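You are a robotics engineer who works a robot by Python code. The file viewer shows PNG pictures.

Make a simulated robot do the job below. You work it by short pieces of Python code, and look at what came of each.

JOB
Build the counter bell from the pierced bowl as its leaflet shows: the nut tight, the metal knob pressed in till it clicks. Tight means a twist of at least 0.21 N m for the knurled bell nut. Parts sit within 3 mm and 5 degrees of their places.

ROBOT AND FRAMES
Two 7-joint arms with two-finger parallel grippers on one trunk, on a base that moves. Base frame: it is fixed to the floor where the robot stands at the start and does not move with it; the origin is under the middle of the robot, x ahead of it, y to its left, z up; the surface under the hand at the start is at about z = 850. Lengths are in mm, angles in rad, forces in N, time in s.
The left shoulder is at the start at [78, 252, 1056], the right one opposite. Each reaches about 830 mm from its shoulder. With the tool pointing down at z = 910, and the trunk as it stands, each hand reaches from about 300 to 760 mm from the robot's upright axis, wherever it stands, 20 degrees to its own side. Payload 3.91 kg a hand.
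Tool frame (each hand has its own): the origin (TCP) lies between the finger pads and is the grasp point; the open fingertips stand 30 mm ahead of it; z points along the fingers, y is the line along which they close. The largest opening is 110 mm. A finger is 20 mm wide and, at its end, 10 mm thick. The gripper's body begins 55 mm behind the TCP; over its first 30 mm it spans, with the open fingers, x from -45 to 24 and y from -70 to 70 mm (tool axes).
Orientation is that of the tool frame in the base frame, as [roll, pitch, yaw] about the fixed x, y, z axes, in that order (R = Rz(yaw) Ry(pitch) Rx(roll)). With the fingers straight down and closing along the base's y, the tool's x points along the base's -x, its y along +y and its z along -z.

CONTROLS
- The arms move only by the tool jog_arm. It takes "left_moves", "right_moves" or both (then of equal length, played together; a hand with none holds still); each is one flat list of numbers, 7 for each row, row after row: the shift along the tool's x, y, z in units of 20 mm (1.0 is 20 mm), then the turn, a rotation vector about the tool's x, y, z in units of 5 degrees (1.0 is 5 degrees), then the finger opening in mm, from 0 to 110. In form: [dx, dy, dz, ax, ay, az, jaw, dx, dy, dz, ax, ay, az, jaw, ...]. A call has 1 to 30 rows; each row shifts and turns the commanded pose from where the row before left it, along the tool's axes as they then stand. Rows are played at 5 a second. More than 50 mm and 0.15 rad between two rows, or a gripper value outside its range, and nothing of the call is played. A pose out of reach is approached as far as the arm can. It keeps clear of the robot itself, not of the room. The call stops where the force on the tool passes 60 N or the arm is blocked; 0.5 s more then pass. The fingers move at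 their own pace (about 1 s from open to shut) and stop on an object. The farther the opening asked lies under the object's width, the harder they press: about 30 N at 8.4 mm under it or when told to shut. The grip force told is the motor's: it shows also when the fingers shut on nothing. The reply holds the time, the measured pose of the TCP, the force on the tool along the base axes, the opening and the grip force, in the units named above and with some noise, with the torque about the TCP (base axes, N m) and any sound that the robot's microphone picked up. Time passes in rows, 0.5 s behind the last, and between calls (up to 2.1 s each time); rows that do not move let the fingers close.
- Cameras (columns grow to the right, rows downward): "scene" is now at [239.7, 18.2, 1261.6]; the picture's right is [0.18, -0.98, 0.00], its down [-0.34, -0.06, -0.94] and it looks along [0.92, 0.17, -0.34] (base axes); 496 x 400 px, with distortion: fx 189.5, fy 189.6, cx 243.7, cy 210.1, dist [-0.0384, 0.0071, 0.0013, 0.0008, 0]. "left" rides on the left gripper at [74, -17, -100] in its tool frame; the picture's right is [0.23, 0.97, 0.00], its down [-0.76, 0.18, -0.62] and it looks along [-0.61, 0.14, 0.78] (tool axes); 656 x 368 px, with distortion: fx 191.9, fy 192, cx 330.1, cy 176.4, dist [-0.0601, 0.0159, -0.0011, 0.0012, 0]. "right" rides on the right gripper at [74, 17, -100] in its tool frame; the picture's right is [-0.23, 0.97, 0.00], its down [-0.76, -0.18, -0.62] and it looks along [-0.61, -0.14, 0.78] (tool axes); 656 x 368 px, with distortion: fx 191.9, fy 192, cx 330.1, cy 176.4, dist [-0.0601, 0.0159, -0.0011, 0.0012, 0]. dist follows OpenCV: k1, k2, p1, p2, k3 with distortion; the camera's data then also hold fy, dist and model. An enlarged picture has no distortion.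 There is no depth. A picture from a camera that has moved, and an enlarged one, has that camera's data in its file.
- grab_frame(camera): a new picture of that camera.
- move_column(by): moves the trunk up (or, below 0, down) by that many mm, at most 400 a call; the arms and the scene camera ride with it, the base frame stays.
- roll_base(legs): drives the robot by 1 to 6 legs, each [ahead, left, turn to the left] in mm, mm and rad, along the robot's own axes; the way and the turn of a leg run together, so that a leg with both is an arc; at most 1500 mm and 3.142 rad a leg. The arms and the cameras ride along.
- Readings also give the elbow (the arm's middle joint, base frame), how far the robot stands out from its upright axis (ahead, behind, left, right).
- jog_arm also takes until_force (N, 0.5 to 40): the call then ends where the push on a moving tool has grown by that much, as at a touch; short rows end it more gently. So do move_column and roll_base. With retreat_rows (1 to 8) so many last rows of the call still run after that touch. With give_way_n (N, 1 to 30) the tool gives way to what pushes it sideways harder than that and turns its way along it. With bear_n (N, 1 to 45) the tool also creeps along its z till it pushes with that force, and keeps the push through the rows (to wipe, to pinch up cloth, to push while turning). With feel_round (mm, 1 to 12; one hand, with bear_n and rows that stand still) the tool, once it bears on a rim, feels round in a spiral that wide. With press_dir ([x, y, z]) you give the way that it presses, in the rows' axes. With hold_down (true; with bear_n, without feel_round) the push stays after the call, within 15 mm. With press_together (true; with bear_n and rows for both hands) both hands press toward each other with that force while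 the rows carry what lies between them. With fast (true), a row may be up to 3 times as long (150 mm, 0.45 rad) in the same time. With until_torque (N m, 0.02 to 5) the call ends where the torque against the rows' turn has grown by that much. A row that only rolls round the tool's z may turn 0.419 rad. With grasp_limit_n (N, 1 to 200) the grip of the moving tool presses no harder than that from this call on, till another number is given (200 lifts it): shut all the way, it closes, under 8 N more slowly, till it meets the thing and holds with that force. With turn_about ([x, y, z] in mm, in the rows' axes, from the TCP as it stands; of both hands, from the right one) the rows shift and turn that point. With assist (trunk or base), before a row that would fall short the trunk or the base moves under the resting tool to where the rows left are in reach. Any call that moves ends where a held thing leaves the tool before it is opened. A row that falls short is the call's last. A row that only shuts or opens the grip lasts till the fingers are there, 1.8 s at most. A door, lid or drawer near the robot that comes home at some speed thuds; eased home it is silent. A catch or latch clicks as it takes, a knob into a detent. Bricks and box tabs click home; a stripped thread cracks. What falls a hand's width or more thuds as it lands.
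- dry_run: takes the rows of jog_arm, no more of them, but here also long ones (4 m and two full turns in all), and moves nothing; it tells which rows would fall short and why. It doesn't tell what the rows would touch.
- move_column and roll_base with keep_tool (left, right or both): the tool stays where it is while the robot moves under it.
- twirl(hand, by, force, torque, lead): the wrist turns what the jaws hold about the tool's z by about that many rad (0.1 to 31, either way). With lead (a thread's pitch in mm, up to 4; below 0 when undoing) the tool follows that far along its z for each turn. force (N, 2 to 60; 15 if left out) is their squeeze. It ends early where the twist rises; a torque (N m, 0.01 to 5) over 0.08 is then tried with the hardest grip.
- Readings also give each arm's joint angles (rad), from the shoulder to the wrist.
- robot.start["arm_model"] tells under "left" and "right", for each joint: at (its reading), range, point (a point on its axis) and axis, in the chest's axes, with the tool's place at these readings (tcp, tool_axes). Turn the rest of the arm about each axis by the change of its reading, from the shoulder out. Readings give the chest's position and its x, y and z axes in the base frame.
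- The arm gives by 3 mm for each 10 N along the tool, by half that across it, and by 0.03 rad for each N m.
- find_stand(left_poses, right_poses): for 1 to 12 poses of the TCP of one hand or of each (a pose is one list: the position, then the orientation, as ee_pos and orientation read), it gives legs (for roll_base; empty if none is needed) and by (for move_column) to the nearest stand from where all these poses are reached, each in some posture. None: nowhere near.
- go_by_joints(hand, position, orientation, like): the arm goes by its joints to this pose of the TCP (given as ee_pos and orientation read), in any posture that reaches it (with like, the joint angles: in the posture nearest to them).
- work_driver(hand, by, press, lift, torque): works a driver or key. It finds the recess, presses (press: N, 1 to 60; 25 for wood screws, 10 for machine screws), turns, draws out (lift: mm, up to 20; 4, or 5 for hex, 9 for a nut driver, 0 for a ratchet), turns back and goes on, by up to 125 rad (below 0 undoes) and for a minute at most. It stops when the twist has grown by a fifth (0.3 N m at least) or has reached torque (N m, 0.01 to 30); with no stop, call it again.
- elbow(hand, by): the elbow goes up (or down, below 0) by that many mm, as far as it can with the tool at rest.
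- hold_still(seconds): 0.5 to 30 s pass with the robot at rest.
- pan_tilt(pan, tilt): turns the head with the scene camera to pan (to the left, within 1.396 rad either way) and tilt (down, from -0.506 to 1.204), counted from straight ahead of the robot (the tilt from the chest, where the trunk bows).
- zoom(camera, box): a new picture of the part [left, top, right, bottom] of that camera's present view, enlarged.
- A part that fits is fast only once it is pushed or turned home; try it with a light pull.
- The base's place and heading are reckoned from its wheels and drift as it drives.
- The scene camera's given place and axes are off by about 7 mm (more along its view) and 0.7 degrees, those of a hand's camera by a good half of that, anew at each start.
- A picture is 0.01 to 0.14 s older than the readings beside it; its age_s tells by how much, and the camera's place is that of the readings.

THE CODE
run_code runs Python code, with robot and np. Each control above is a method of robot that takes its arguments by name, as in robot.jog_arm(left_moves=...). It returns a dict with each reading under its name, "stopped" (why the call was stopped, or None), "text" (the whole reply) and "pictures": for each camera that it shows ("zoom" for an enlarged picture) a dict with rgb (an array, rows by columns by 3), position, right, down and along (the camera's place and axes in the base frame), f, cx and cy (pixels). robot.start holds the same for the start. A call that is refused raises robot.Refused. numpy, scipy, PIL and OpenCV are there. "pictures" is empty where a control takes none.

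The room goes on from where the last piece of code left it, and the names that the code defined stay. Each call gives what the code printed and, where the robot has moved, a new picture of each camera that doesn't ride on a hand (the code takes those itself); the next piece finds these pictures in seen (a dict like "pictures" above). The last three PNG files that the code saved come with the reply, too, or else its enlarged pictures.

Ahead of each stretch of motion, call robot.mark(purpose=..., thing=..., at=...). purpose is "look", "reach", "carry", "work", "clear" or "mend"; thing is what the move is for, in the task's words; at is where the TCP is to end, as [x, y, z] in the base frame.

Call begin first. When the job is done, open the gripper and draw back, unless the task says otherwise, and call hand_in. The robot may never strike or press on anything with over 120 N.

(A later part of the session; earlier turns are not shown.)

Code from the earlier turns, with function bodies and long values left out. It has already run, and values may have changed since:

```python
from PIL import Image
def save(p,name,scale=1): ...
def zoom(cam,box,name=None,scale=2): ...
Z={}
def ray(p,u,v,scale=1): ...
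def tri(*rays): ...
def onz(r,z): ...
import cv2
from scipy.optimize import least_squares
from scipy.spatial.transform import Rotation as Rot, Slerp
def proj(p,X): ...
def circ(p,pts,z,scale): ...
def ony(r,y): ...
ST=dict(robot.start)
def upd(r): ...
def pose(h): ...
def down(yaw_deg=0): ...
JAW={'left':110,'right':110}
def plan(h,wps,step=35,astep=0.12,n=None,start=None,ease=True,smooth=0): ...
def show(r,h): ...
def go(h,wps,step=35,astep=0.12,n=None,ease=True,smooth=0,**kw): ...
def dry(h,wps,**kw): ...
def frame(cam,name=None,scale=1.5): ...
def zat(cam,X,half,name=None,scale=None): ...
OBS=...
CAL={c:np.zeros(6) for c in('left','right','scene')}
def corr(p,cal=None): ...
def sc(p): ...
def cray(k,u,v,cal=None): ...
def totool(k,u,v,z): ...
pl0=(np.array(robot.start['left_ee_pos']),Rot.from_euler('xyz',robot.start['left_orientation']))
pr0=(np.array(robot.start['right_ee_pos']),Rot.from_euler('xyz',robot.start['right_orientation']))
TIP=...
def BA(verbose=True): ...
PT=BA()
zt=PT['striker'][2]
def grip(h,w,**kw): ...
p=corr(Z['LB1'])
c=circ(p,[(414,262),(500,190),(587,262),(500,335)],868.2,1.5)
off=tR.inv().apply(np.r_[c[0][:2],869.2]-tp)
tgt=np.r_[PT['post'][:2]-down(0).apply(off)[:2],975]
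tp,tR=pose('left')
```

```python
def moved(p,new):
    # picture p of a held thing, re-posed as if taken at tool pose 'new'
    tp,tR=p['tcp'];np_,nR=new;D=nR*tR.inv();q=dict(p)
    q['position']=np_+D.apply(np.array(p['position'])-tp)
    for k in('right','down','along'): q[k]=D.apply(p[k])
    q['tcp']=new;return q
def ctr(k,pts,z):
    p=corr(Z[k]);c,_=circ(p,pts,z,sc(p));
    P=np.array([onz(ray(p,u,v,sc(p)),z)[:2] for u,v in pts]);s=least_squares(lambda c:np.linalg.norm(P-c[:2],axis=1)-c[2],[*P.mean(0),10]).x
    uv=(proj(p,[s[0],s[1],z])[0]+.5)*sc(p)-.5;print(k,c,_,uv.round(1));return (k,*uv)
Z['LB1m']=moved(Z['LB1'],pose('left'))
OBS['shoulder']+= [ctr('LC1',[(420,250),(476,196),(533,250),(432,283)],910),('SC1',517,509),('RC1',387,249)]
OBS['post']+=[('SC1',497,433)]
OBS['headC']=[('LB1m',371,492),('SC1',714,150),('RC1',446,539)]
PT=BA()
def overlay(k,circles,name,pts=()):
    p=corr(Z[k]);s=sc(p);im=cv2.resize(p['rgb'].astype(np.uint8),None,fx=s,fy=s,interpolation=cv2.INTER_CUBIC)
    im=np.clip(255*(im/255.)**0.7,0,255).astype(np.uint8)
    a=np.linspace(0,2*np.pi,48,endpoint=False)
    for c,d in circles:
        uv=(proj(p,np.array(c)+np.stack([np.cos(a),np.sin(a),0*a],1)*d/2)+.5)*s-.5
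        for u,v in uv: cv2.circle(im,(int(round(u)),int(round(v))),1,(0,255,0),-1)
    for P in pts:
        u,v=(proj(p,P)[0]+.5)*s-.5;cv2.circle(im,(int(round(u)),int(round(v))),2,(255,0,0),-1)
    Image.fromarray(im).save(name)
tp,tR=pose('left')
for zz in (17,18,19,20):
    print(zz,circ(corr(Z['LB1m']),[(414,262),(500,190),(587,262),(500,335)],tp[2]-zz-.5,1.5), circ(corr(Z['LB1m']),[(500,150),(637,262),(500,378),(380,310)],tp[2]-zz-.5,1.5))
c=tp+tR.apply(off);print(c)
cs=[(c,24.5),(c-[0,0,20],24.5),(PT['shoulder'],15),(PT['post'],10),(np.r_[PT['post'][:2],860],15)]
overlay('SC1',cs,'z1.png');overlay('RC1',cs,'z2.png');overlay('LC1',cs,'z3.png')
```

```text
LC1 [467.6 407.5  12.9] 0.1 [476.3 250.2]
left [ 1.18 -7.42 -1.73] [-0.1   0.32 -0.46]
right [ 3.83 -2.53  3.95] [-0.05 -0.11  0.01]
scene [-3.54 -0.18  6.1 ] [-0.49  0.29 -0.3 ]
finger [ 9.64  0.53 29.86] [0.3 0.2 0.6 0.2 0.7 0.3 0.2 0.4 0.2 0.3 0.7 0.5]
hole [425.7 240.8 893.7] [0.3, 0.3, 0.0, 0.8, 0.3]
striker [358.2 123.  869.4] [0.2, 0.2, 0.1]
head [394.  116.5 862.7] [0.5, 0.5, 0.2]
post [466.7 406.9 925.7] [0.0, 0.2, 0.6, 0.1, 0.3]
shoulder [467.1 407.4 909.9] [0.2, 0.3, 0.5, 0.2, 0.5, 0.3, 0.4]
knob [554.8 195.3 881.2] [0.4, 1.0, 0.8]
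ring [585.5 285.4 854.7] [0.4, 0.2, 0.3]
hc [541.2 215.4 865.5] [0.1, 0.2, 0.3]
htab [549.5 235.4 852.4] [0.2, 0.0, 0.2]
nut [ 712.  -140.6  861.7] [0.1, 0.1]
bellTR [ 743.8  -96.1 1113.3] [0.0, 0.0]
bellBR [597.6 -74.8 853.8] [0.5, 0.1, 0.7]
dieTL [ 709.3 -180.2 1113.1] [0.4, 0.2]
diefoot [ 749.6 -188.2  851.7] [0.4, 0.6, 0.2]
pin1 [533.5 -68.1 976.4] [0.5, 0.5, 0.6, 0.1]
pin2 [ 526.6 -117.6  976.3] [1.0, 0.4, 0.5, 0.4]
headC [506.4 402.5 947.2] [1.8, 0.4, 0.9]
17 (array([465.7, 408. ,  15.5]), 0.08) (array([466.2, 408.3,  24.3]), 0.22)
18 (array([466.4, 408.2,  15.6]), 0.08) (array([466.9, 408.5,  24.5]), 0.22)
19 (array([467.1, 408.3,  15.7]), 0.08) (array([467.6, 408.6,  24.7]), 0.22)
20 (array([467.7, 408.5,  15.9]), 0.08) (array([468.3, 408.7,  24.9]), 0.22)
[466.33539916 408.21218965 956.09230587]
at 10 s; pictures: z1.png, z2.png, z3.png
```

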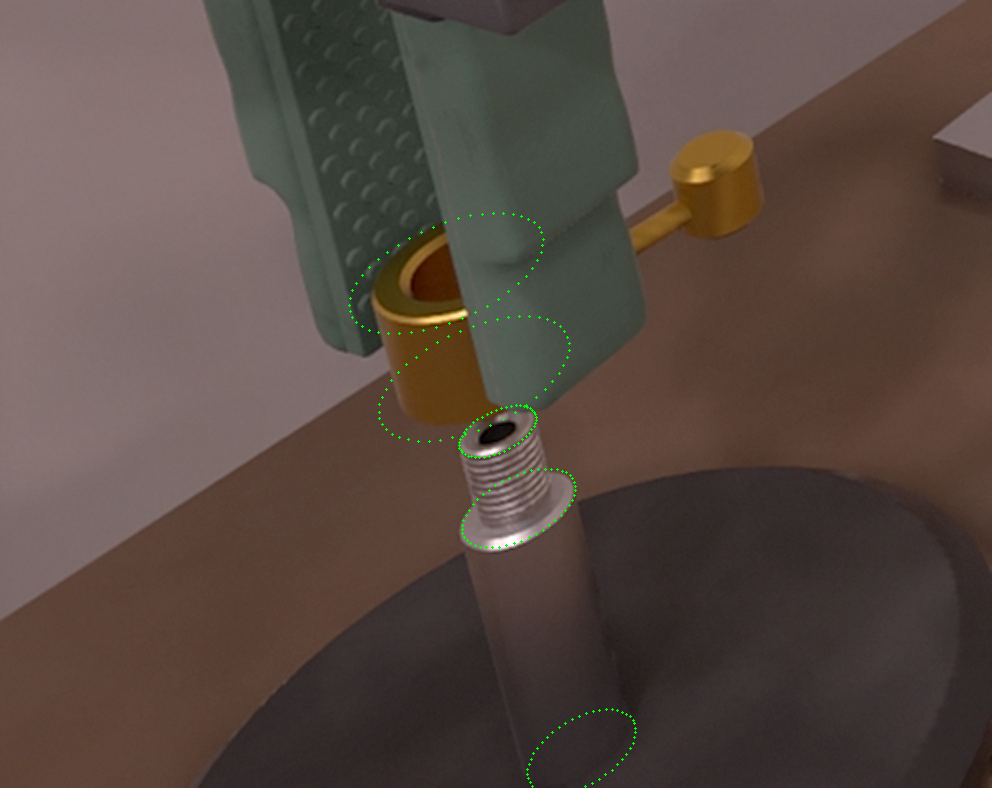

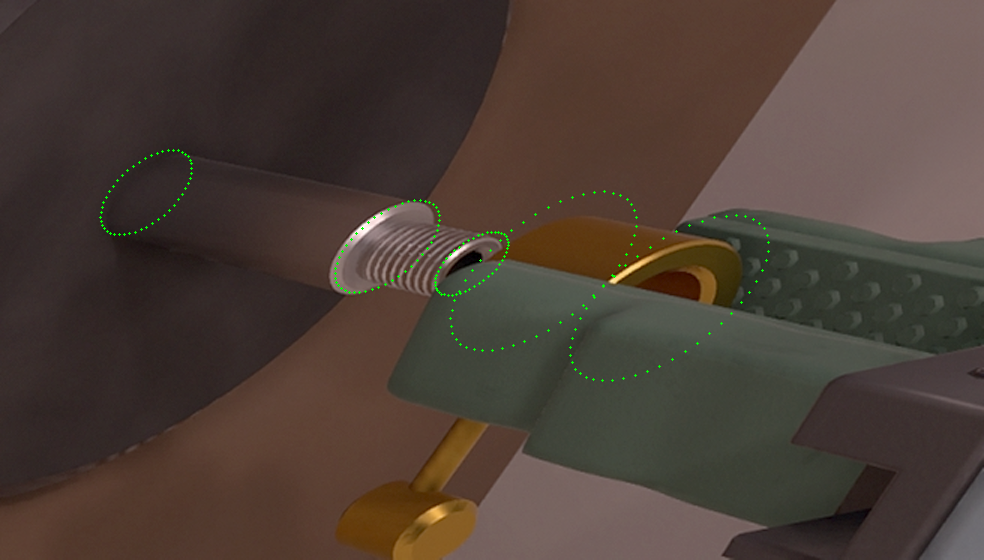

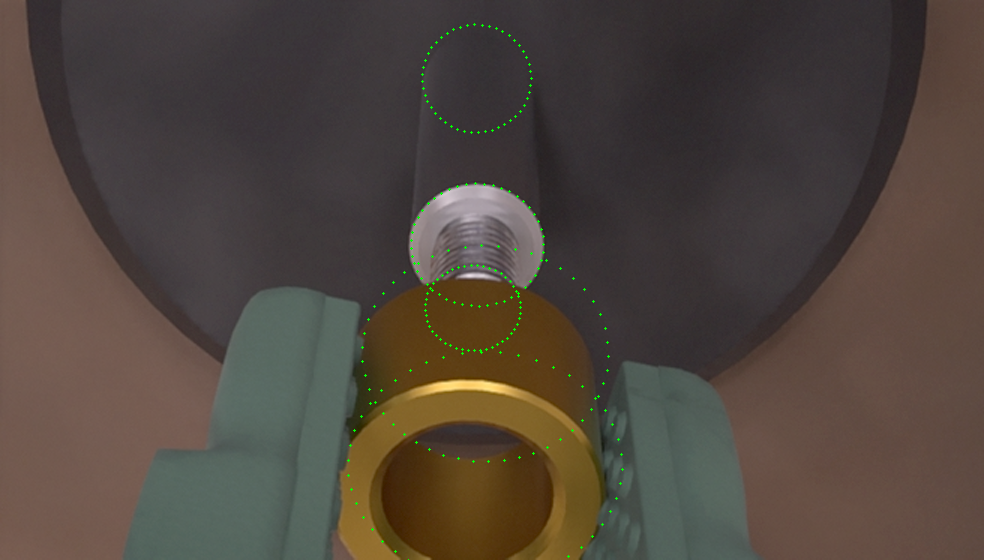

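```python
for k in('LA1','LA5','LB1','LC1'):
    tp,tR=Z[k]['tcp'];print(k,tR.inv().apply(Z[k]['position']-tp).round(2),tR.inv().apply(Z[k]['along']).round(4),Z[k]['f'],Z[k]['cx'],Z[k]['cy'])
print(totool('LB1',393,72,29.9),totool('LB1',656,132,29.9))
print(totool('LC1',360,303,29.9),totool('LC1',623,363,29.9))
r=robot.grab_frame(camera='left');print(r.keys(),r['text'])
tp,tR=pose('left')
for zz in (17,18,19,20):
    print(zz,circ(corr(Z['LC1']),[(381,492),(467,421),(554,492)],tp[2]-zz-.5,1.5))
```

```text
LA1 [  72.36  -16.3  -101.24] [-0.6091  0.1407  0.7805] 1129.6 341.2 444.6
LA5 [  72.36  -16.3  -101.24] [-0.6091  0.1407  0.7805] 886.3 328.9 317.0
LB1 [ 75.26 -16.05 -99.15] [-0.6069  0.1405  0.7823] 1039.2 351.1 243.2
LC1 [  73.34  -17.2  -101.31] [-0.6072  0.1416  0.7819] 1035.4 329.1 396.2
[ 14.40436179 -12.51147077  29.9       ] [14.04775192 12.20371677 29.9       ]
[ 11.13344898 -13.56508316  29.9       ] [10.86189175 11.67533397 29.9       ]
dict_keys(['stopped', 'text', 'taken', 'pictures']) taken
17 (array([469.1, 407.3,  15.7]), 0.0)
18 (array([469.8, 407.4,  15.8]), 0.0)
19 (array([470.5, 407.6,  15.9]), 0.0)
20 (array([471.2, 407.7,  16.1]), 0.0)
at 10 s; pictures: none, as the robot has not moved
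```

```python
def fitc(obs,c0,ds):
    # obs: (pic, index of diameter, dz, points); fits one upright axis, height and diameters
    def f(x):
        res=[]
        for k,i,dz,pts in obs:
            for u,v in pts:
                P=onz(cray(k,u,v),x[2]+dz);res.append(np.linalg.norm(P[:2]-x[:2])-x[3+i]/2)
        return np.r_[res,(x[3:]-ds)*0.1]
    s=least_squares(f,np.r_[c0,ds]);print(s.x.round(2),'res',np.abs(s.fun).max().round(2));return s.x
a=fitc([('LC1',0,-.7,[(381,492),(467,421),(554,492)]),('LC1',1,-.5,[(467,379),(380,413),(575,425)]),
        ('SC1',1,-.5,[(372,297),(420,324),(465,315),(400,256),(440,233)]),('RC1',1,-.5,[(610,281),(660,251),(710,238),(740,265),(729,305)])],[469,407,956],[15.7,24.7])
b=fitc([('LC1',0,-.5,[(409,245),(476,183),(543,245),(425,284)]),('SC1',0,-.5,[(461,528),(490,551),(574,495),(555,474),(540,535)]),('RC1',0,-.5,[(330,272),(352,293),(410,201),(433,217),(365,221)])],[467,407,910],[15])
print('delta',b[:3]-a[:3])
cs=[(a[:3],24.5),(a[:3]-[0,0,19.5],24.5),(b[:3],15)]
overlay('SC1',cs,'z1.png');overlay('LC1',cs,'z3.png')
```

```text
[469.2  407.53 955.59  15.37  23.37] res 0.87
[467.17 407.33 909.81  14.98] res 0.36
delta [ -2.02954594  -0.20265974 -45.78044687]
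at 10 s; pictures: z1.png, z3.png
```

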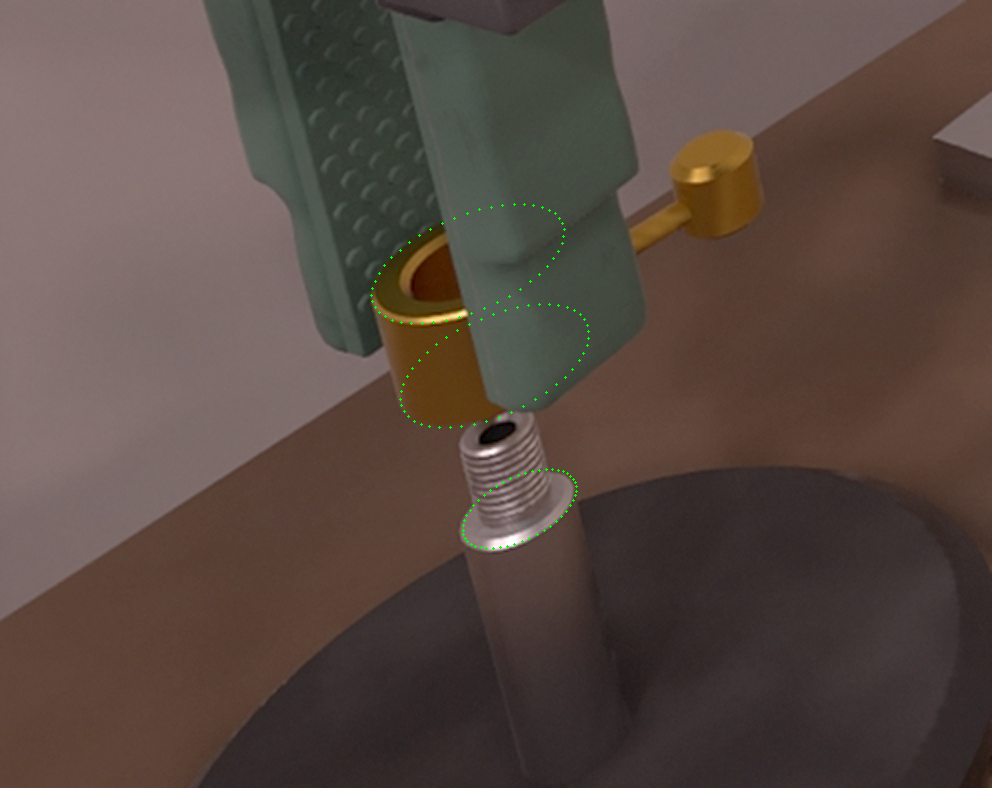

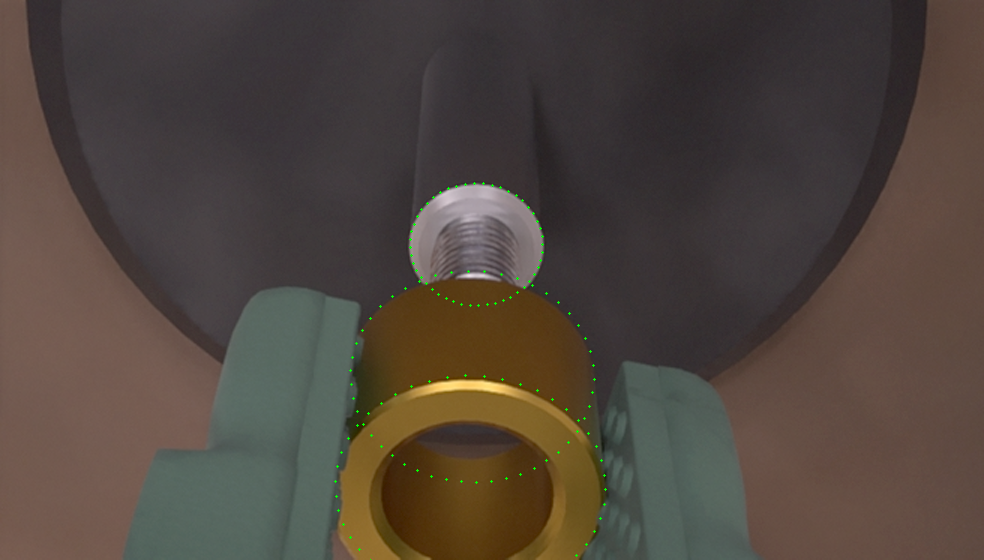

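```python
tp,tR=pose('left')
r=go('left',[(tp+[-2.2,-0.2,-7],down(0)),(tp+[-2.2,-0.2,-82],None)],step=5,ease=False,until_force=6)
tp,tR=pose('left');Z['LD1']=zat('left',tp+tR.apply([0,0,15]),70,'z1.png')
Z['SD1']=zat('scene',tp+[0,0,-20],36,'z2.png')
```

```text
t 12.0 stopped: stopped in row 7 (left hand): the force on the tool changed by as much as was asked; the commanded pose now lies on the row's line, as far along as the tool got
left [468.0, 407.4, 947.4] [-3.14, 0.003, 3.139] F [-0.4, -0.2, 0.4] T [0.01, -0.01, 0.02] w 23.4 g 30.2 q [-0.436, 1.904, 1.136, 1.876, 1.77, -1.613, 0.602] elbow [198.9, 559.7, 1117.8]
  > left joints allow a turn about the tool's z of: [3.491, -2.443]
  > stopped in row 7 (left hand): the force on the tool changed by as much as was asked; the commanded pose now lies on the row's line, as far along as the tool got
at 12 s; pictures: scene, z1.png, z2.png
```

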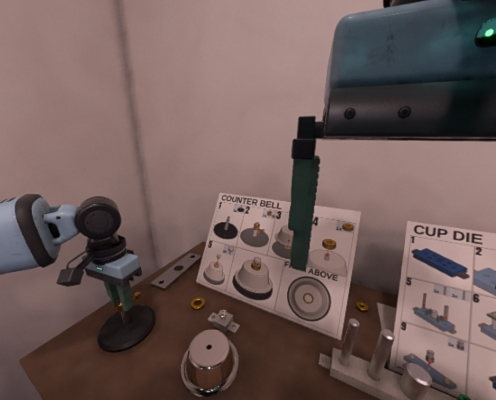

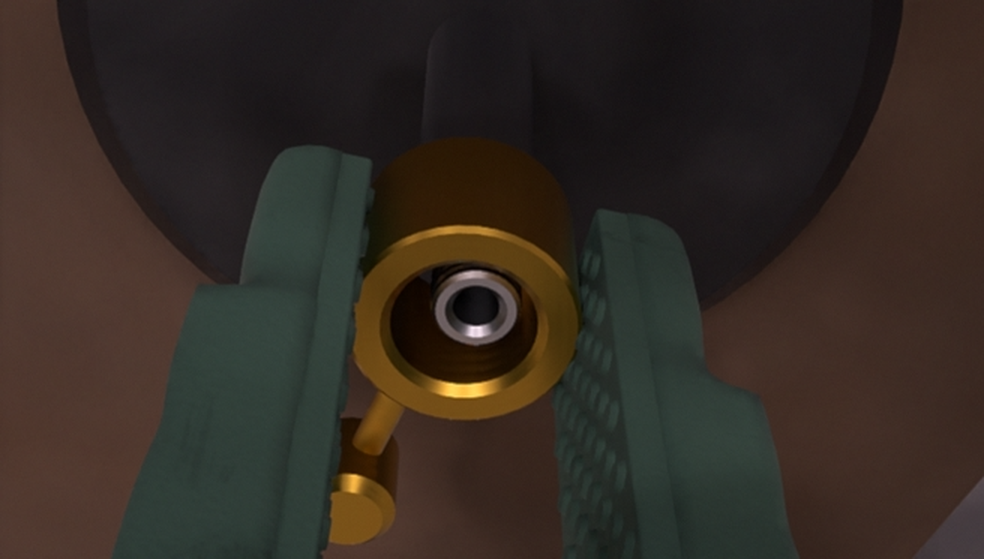

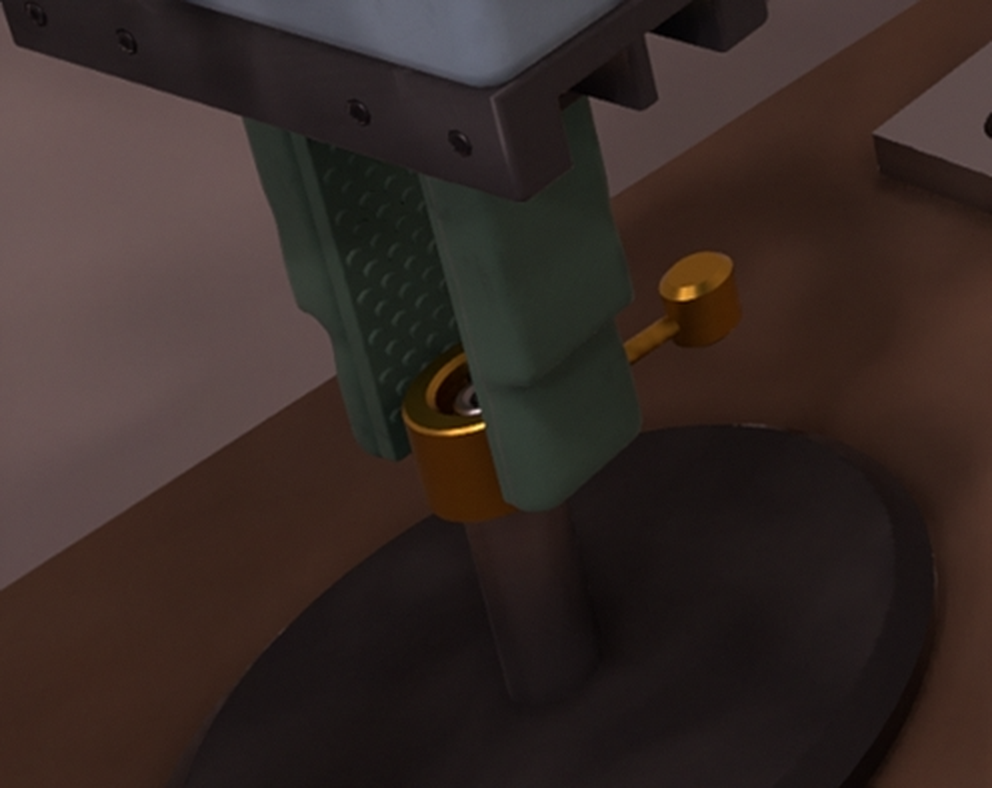

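```python
p=corr(Z['LD1'])
print(circ(p,[(434,310),(476,270),(519,310),(476,346)],925.5,1.5))
for zz in(927.5,928.5,929.5): print(circ(p,[(390,322),(464,262),(538,322),(464,384)],zz,1.5),circ(p,[(465,225),(579,322),(465,419),(368,370)],zz,1.5))
```

```text
(array([467.6, 407.1,   9.5]), 0.19)
(array([468.6, 406. ,  15.9]), 0.03) (array([468.8, 406.1,  24.8]), 0.3)
(array([467.9, 405.8,  15.7]), 0.03) (array([468.1, 406. ,  24.6]), 0.3)
(array([467.2, 405.7,  15.6]), 0.03) (array([467.4, 405.8,  24.4]), 0.29)
at 12 s; pictures: none, as the robot has not moved
```

```python
def rel(h,ds,jaw=None,**kw):
    tp,tR=pose(h);rows=[]
    for d in ds: rows+=[float(x) for x in tR.inv().apply(d)/20]+[0,0,0,float(JAW[h] if jaw is None else jaw)]
    r=upd(robot.jog_arm(**{h+'_moves':rows},**kw));JAW[h]=rows[-1];show(r,h);return r
r=rel('left',[[-0.3,1.2,0],[0,0,-2],[0,0,-3]]+[[0,0,-5]]*10,until_force=6)
tp,tR=pose('left');Z['LD2']=zat('left',tp+tR.apply([0,0,0]),80,'z1.png')
Z['SD2']=zat('scene',tp+[0,0,-10],40,'z2.png')
```

```text
t 15.3 stopped: stopped in row 13 (left hand): the force on the tool changed by as much as was asked; the commanded pose now lies on the row's line, as far along as the tool got
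left [466.6, 407.8, 900.4] [-3.14, 0.003, 3.139] F [0.3, 0.7, -0.5] T [0.07, -0.04, 0.04] w 23.4 g 29.3 q [-0.496, 1.89, 1.068, 1.902, 1.709, -1.499, 0.606] elbow [199.2, 562.1, 1108.4]
  > left joints allow a turn about the tool's z of: [3.491, -2.269]
  > stopped in row 13 (left hand): the force on the tool changed by as much as was asked; the commanded pose now lies on the row's line, as far along as the tool got
at 15 s; pictures: scene, z1.png, z2.png
```

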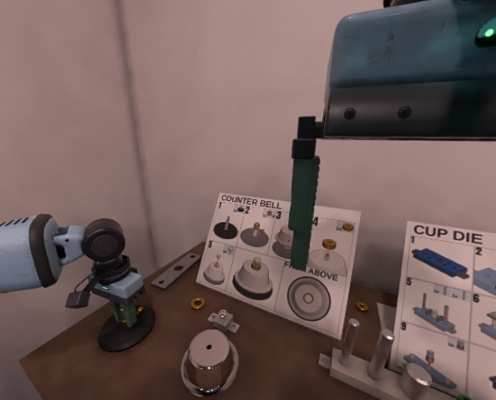

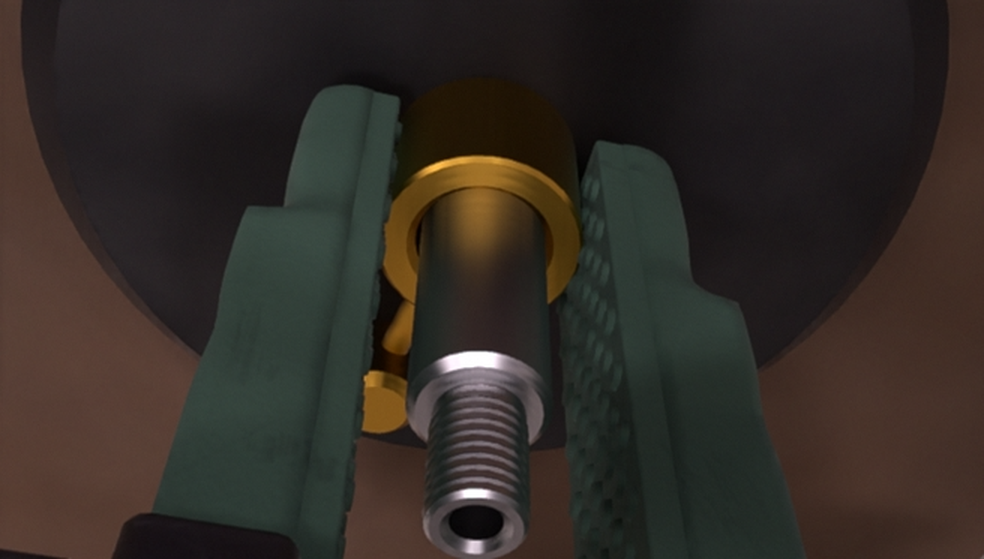

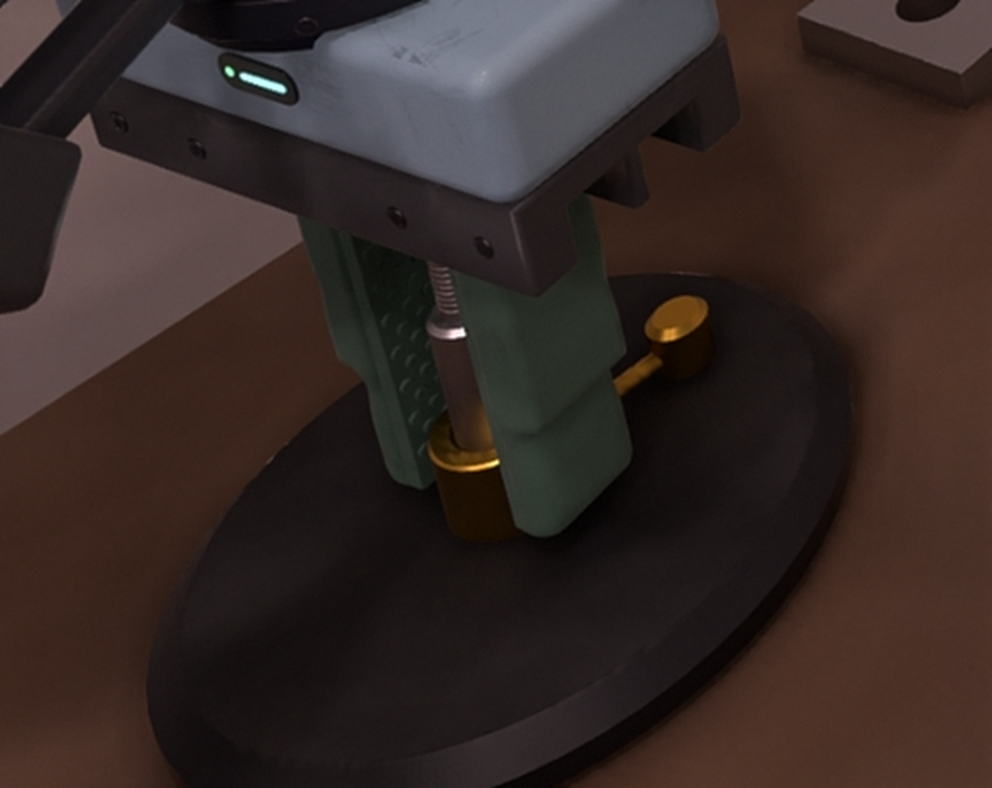

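```python
robot.mark(purpose='clear',thing='striker',at=[467,408,970])
tp,tR=pose('left')
r=rel('left',[[0,0,0],[0,0,0],[0,0,10],[0,0,25],[0,0,30]],jaw=45)
robot.mark(purpose='reach',thing='pierced bowl',at=[426,241,908])
r=go('left',[([463,395,980],down(0),60),([430,265,965],None,104),([425.8,240.8,935],None,104)],step=28,smooth=1)
Z['LE1']=zat('left',[426,241,885],150,'z1.png')
Z['LE2']=zat('left',[426,241,893],55,'z2.png')
```

```text
t 17.2 stopped: None
left [468.7, 409.1, 964.7] [-3.14, 0.003, 3.139] F [0.3, -0.9, -0.6] T [-0.02, -0.02, -0.01] w 44.7 g 0.0 q [-0.374, 1.918, 1.107, 1.859, 1.801, -1.635, 0.592] elbow [198.1, 557.3, 1124.1]
  > left joints allow a turn about the tool's z of: [3.491, -2.443]
t 19.4 stopped: None
left [425.9, 239.6, 933.8] [3.138, 0.002, -3.135] F [0.0, -0.4, 0.1] T [0.0, 0.02, 0.01] w 103.6 g 0.1 q [-0.459, 2.201, 1.157, 2.162, 1.848, -1.435, 1.145] elbow [270.4, 502.7, 1159.0]
  > left joints allow a turn about the tool's z of: [4.189, -1.92]
at 19 s; pictures: scene, z1.png, z2.png
```

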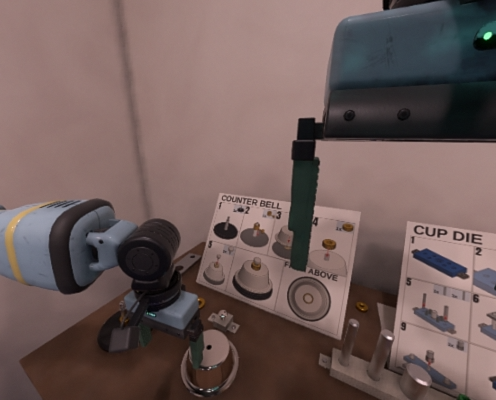

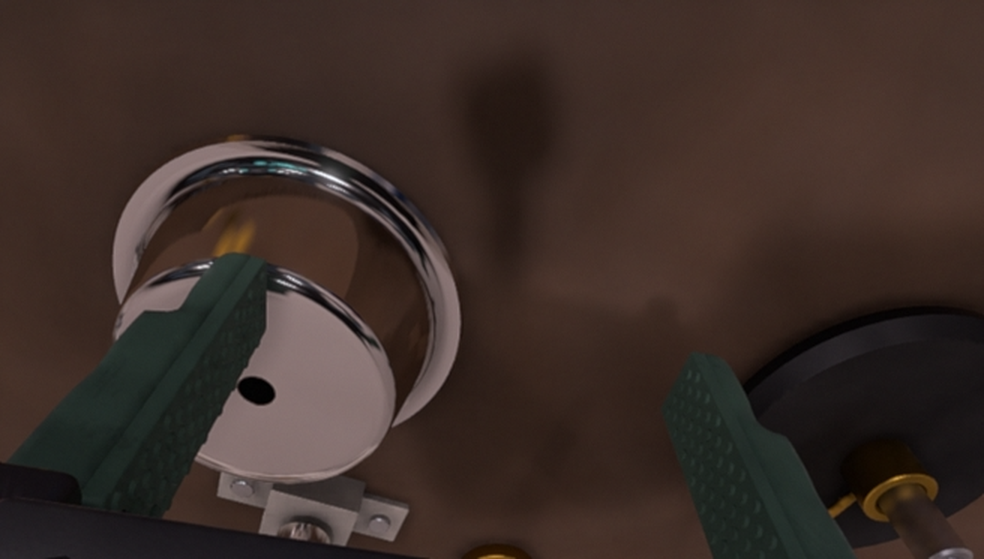

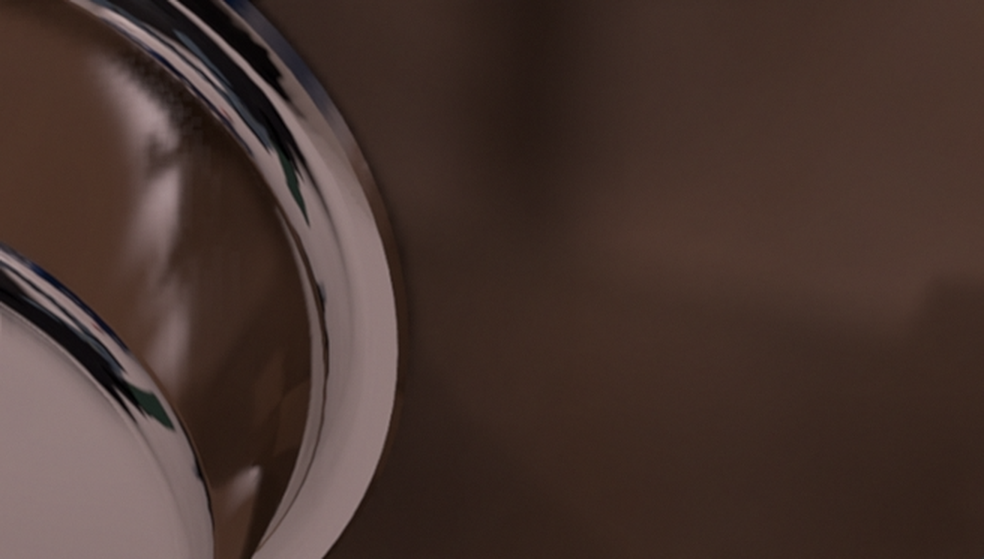

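```python
Z['SE1']=zat('scene',[450,180,893],45,'z1.png')
Z['RE1']=zat('right',[450,180,893],50,'z2.png')
RE=frame('right','z3.png')
p=corr(Z['LE1'])
print(onz(cray('LE1',256,390),893.6))
print(circ(p,[(113,260),(240,137),(400,200),(461,320),(420,410)],851,1.5))
print(ST['robot x, y, heading'],ST['right_ee_pos'],ST['chest position'])
```

```text
[461.69548426 182.23515261 893.6       ]
(array([462.5, 181.8, 114.7]), 0.48)
[-2.8, 0.0, -0.003] [364.6, -23.1, 1213.9] [61.9, -0.1, 1068.3]
at 19 s; pictures: z1.png, z2.png, z3.png
```

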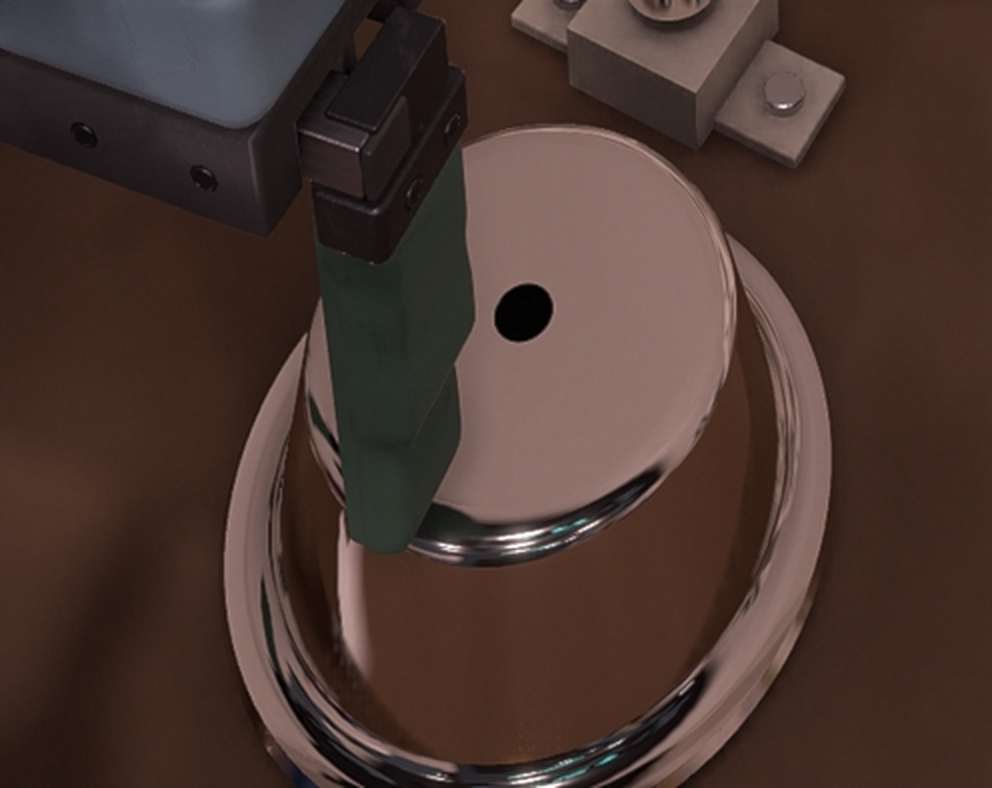

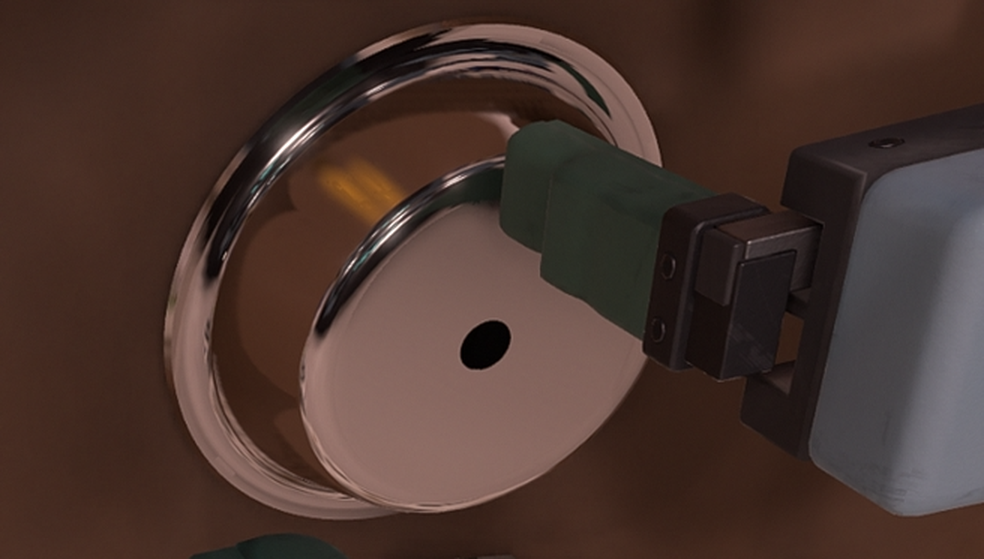

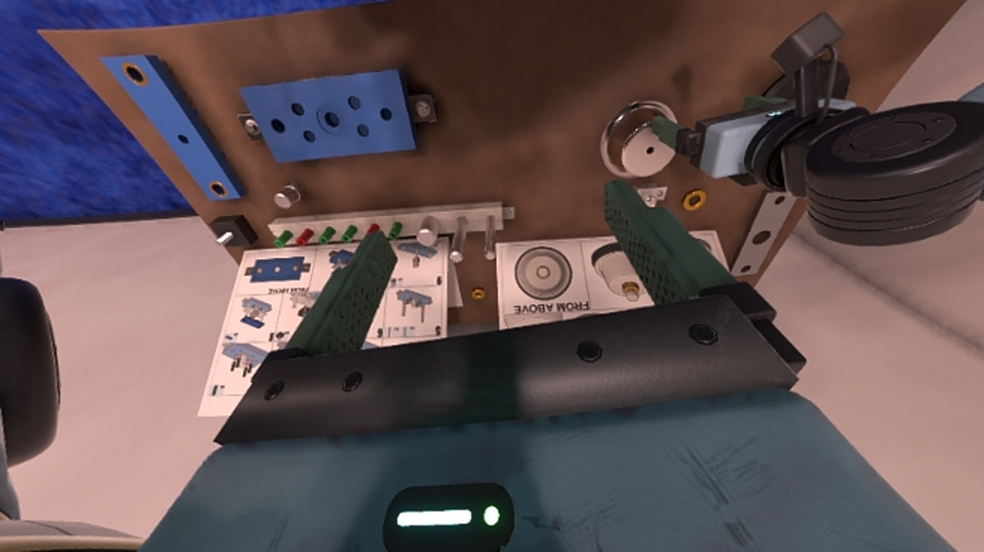

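```python
OBS.pop('headC')
OBS['hole2']=[('LE1',256,390),('SE1',524,312),('RE1',485,345)]
OBS['htab']+=[('LE1',408,506)]
OBS['htabR']=[('SE1',796,160),('S1',714,562),('LE1',223,466)][:2]
TIP+=[('LB1',393,72,Z['LB1']['tcp'],1,-1,23.4),('LB1',656,132,Z['LB1']['tcp'],1,1,23.4),('LC1',360,303,Z['LC1']['tcp'],1,-1,23.4),('LC1',623,363,Z['LC1']['tcp'],1,1,23.4),
      ('SC1',363,357,Z['LC1']['tcp'],1,1,23.4),('LE1',692,353,Z['LE1']['tcp'],1,1,103.6),('LE1',663,410,Z['LE1']['tcp'],-1,1,103.6),('LE1',267,260,Z['LE1']['tcp'],1,-1,103.6),('LE1',267,329,Z['LE1']['tcp'],-1,-1,103.6)]
VD={}
def vkey(p): return (p['cam'],)+tuple(np.round(np.array(p['position'])/2.0+.13).astype(int))
def corr(p,cal=None):
    c=(cal or CAL)[p['cam']]
    M=np.stack([p['right'],p['down'],p['along']],1)
    q=dict(p);q['position']=np.array(p['position'])+M@c[:3]+VD.get(vkey(p),0)
    M2=M@Rot.from_rotvec(c[3:]).as_matrix()
    q['right'],q['down'],q['along']=M2.T
    return q
def BA(verbose=True):
    names=list(OBS)
    X0=np.array([tri(*[cray(*o) for o in OBS[n]])[0] for n in names])
    vk=sorted({vkey(Z[o[0]]) for n in names for o in OBS[n]}|{vkey(Z[t[0]]) for t in TIP})
    tk=sorted({tuple(np.round(t[3][0]/5)) for t in TIP})
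    nv,nt=len(vk),len(tk)
    def unpack(x):
        V=x[21:21+3*nv].reshape(-1,3);T=x[21+3*nv:21+3*(nv+nt)].reshape(-1,3)
        VD.update(dict(zip(vk,V)))
        return {c:x[6*i:6*i+6]*[1,1,1,.001,.001,.001] for i,c in enumerate(CAL)},x[18:21],V,dict(zip(tk,T)),x[21+3*(nv+nt):].reshape(-1,3)
    def tipres(cal,g,T):
        out=[]
        for k,u,v,(tp,tR),sx,sy,w in TIP:
            o,d=cray(k,u,v,cal);P=tp+T[tuple(np.round(tp/5))]+tR.apply([sx*g[0],sy*(w/2+g[1]),g[2]]);out.append(np.cross(P-o,d))
        return np.array(out)
    def f(x):
        cal,g,V,T,X=unpack(x);res=[]
        for n,P in zip(names,X):
            for ob in OBS[n]:
                o,d=cray(*ob,cal=cal);L=np.linalg.norm(P-o)
                res+=list(np.cross(P-o,d)/(0.08+0.0005*L))
        res+=list(tipres(cal,g,T).ravel()/0.25)+list((g-[10,1,30])/[2,1,.7])+list(V.ravel()/0.7)+list(np.array(list(T.values())).ravel()/0.7)
        for c in cal:
            s=1 if c=='scene' else .55
            res+=list(cal[c][:3]/(6*s))+list(cal[c][3:]/(0.010*s))
        return np.array(res)
    x0=np.r_[np.concatenate([CAL[c]/[1,1,1,.001,.001,.001] for c in CAL]),10,1,30,np.zeros(3*(nv+nt)),X0.ravel()]
    s=least_squares(f,x0,max_nfev=8)
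    cal,g,V,T,X=unpack(s.x);CAL.update(cal)
    for c in cal: print(c,cal[c][:3].round(2),np.degrees(cal[c][3:]).round(2))
    print('finger',g.round(2),np.linalg.norm(tipres(cal,g,T),axis=1).round(1))
    if verbose:
        for k,v in zip(vk,V): print(k[0],np.array(k[1:])*2,v.round(1))
        for k,v in T.items(): print('tcp',np.array(k)*5,v.round(1))
        for n,P in zip(names,X): print(n,P.round(1),[round(float(np.linalg.norm(np.cross(P-cray(*o)[0],cray(*o)[1]))),1) for o in OBS[n]])
    return dict(zip(names,X))
PT=BA()
```

```text
left [ 1.53 -5.33 -1.97] [-0.04  0.24 -0.46]
right [ 3.06 -2.2   3.16] [-0.19 -0.09  0.07]
scene [-3.25  0.01  5.78] [-0.28  0.29 -0.34]
finger [ 9.65  0.86 29.73] [0.1 0.1 0.3 0.1 0.6 0.4 0.1 0.  0.1 0.4 0.5 0.4 0.2 0.1 0.2 0.2 0.1 0.3
 0.3 0.2 0.3]
left [ 282  302 1304] [-0.2  0.7 -0.1]
left [ 286  104 1050] [-0.7 -0.6 -0.7]
left [286 108 986] [ 1.  -0.3  0.5]
left [ 352  224 1034] [0.4 0.  0.8]
left [ 398  390 1076] [-0.8  0.2 -0.6]
right [ 292   -8 1314] [ 0.   0.1 -0.2]
scene [ 236   32 1264] [ 0.1  0.3 -0. ]
scene [ 236   32 1266] [ 0.1 -0.  -0.1]
scene [ 236   34 1266] [ 0.1 -0.   0.2]
scene [ 240   18 1262] [-0.3 -0.2 -0. ]
tcp [ 355.  320. 1205.] [-0.  -0.1  0.2]
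tcp [360. 120. 950.] [ 0.8 -0.2  0.6]
tcp [360. 125. 885.] [-1.   0.3 -0.5]
tcp [ 365.  -25. 1215.] [ 0.4 -0.6 -0.1]
tcp [425. 240. 935.] [0.3 0.6 0.7]
tcp [470. 410. 975.] [-0.2 -0.2 -0.6]
hole [427.  241.2 893.4] [0.3, 0.3, 0.1, 0.4, 0.2]
striker [359.3 122.8 869. ] [0.1, 0.2, 0.1]
head [395.2 116.3 862.4] [0.5, 0.4, 0.2]
post [468.3 407.9 925.4] [0.0, 0.2, 0.2, 0.1, 0.0]
shoulder [468.5 408.2 909.8] [0.1, 0.2, 0.8, 0.2, 0.1, 0.3, 0.5]
knob [556.5 195.4 881. ] [0.4, 1.0, 0.8]
ring [587.5 285.8 854.5] [0.2, 0.2, 0.3]
hc [543.  215.6 865.3] [0.2, 0.2, 0.3]
htab [551.5 235.8 851.2] [0.1, 0.5, 0.7, 0.4]
nut [ 713.4 -141.3  862.9] [0.0, 0.0]
bellTR [ 746.5  -97.2 1114.2] [0.1, 0.1]
bellBR [599.  -75.5 854.3] [0.5, 0.3, 0.6]
dieTL [ 711.9 -181.8 1113.9] [0.3, 0.2]
diefoot [ 751.4 -189.2  852.4] [0.1, 0.3, 0.2]
pin1 [534.7 -68.7 977. ] [0.3, 0.6, 0.5, 0.2]
pin2 [ 527.5 -118.4  977. ] [0.6, 0.5, 0.6, 0.3]
hole2 [464.4 182.2 894.3] [0.1, 0.3, 0.2]
htabR [541.9 158.5 848.2] [0.3, 0.3]
at 19 s; pictures: none, as the robot has not moved
```

```python
robot.mark(purpose='reach',thing='pierced bowl',at=[464,182,908])
tp,tR=pose('left')
d=np.array([38.2,-58.0,0])
r=rel('left',[d*.2+[0,0,1],d*.35,d*.3,d*.15+[0,0,-2],[0,0,-7],[0,0,-9],[0,0,-6.5],[0,0,-3]],jaw=104)
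Z['LF0']=zat('left',[464,182,885],130,'z1.png')
print(ST['left_ee_pos'])
```

```text
t 21.4 stopped: None
left [464.5, 181.9, 909.4] [3.138, 0.002, -3.135] F [0.4, 0.7, 0.3] T [-0.02, 0.01, -0.01] w 103.6 g 0.2 q [-0.553, 2.426, 1.157, 2.009, 1.831, -1.34, 1.201] elbow [327.0, 450.2, 1161.5]
  > left joints allow a turn about the tool's z of: [4.189, -1.92]
[464.5, 181.9, 909.4]
at 21 s; pictures: scene, z1.png
```

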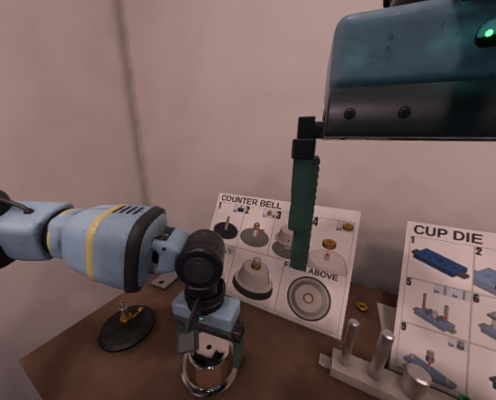

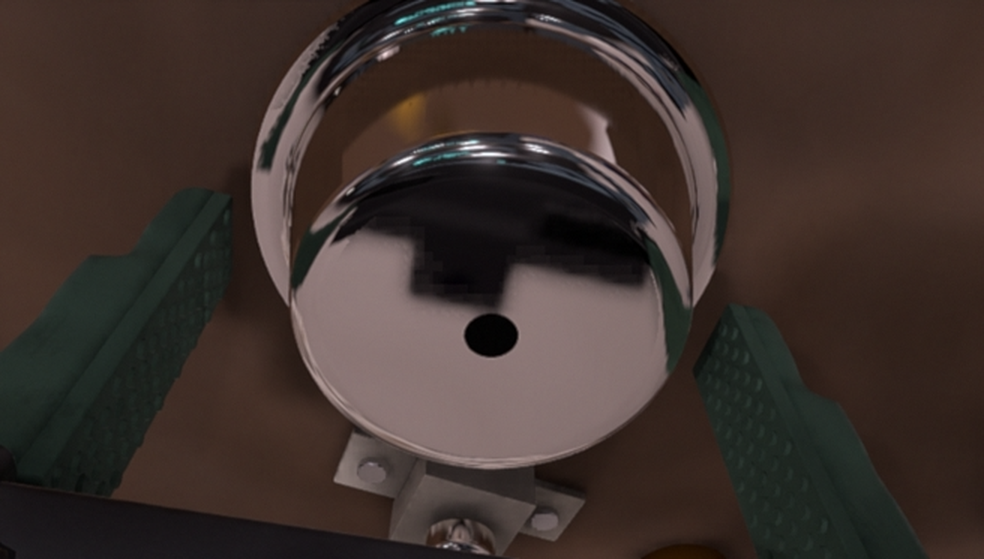

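```python
print(onz(cray('LF0',491,335),894), [onz(cray('LF0',u,v),879.7).round(1) for u,v in[(233,195),(231,256),(731,305),(694,372)]])
r=grip('left',74)
Z['LF1']=zat('left',[464,182,885],130)
if 76<ST['left_grip_width']<92:
    robot.mark(purpose='carry',thing='pierced bowl',at=[468,408,927])
    tp,tR=pose('left')
    d=np.r_[PT['post'][:2]-PT['hole2'][:2],0]
    r=go('left',[(tp+[0,0,35],None),(tp+d*.35+[0,0,92],None),(tp+d*.95+[0,0,94],None),(tp+d+[0,0,86],None)],step=25,smooth=2)
    tp,tR=pose('left')
    Z['LG1']=zat('left',tp+[0,0,-24],130,'z1.png')
    Z['SG1']=zat('scene',tp+[0,0,-60],55,'z2.png')
    Z['RG1']=zat('right',tp+[0,0,-60],75,'z3.png')
```

```text
[463.68070844 183.47769816 894.        ] [array([453.5, 129.3, 879.7]), array([467.3, 129.1, 879.7]), array([453.2, 234.5, 879.7]), array([472.5, 234.5, 879.7])]
t 22.0 stopped: None
left [464.4, 182.2, 909.3] [3.138, 0.002, -3.135] F [0.2, -0.1, -0.3] T [0.06, -0.03, 0.0] w 85.2 g 30.2 q [-0.553, 2.426, 1.157, 2.009, 1.831, -1.34, 1.201] elbow [327.0, 450.2, 1161.5]
  > left_mean force: [-0.26, 0.06, 0.37]
  > right_mean force: [-0.29, 0.02, -0.02]
  > left joints allow a turn about the tool's z of: [4.189, -1.92]
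t 25.4 stopped: None
left [467.8, 408.9, 994.0] [-3.139, -0.004, -3.135] F [0.2, -0.4, 0.5] T [-0.03, -0.03, 0.0] w 85.2 g 29.5 q [-0.335, 1.939, 1.131, 1.822, 1.843, -1.7, 0.592] elbow [199.0, 553.2, 1135.7]
  > left joints allow a turn about the tool's z of: [3.491, -2.443]
at 25 s; pictures: scene, z1.png, z2.png, z3.png
```

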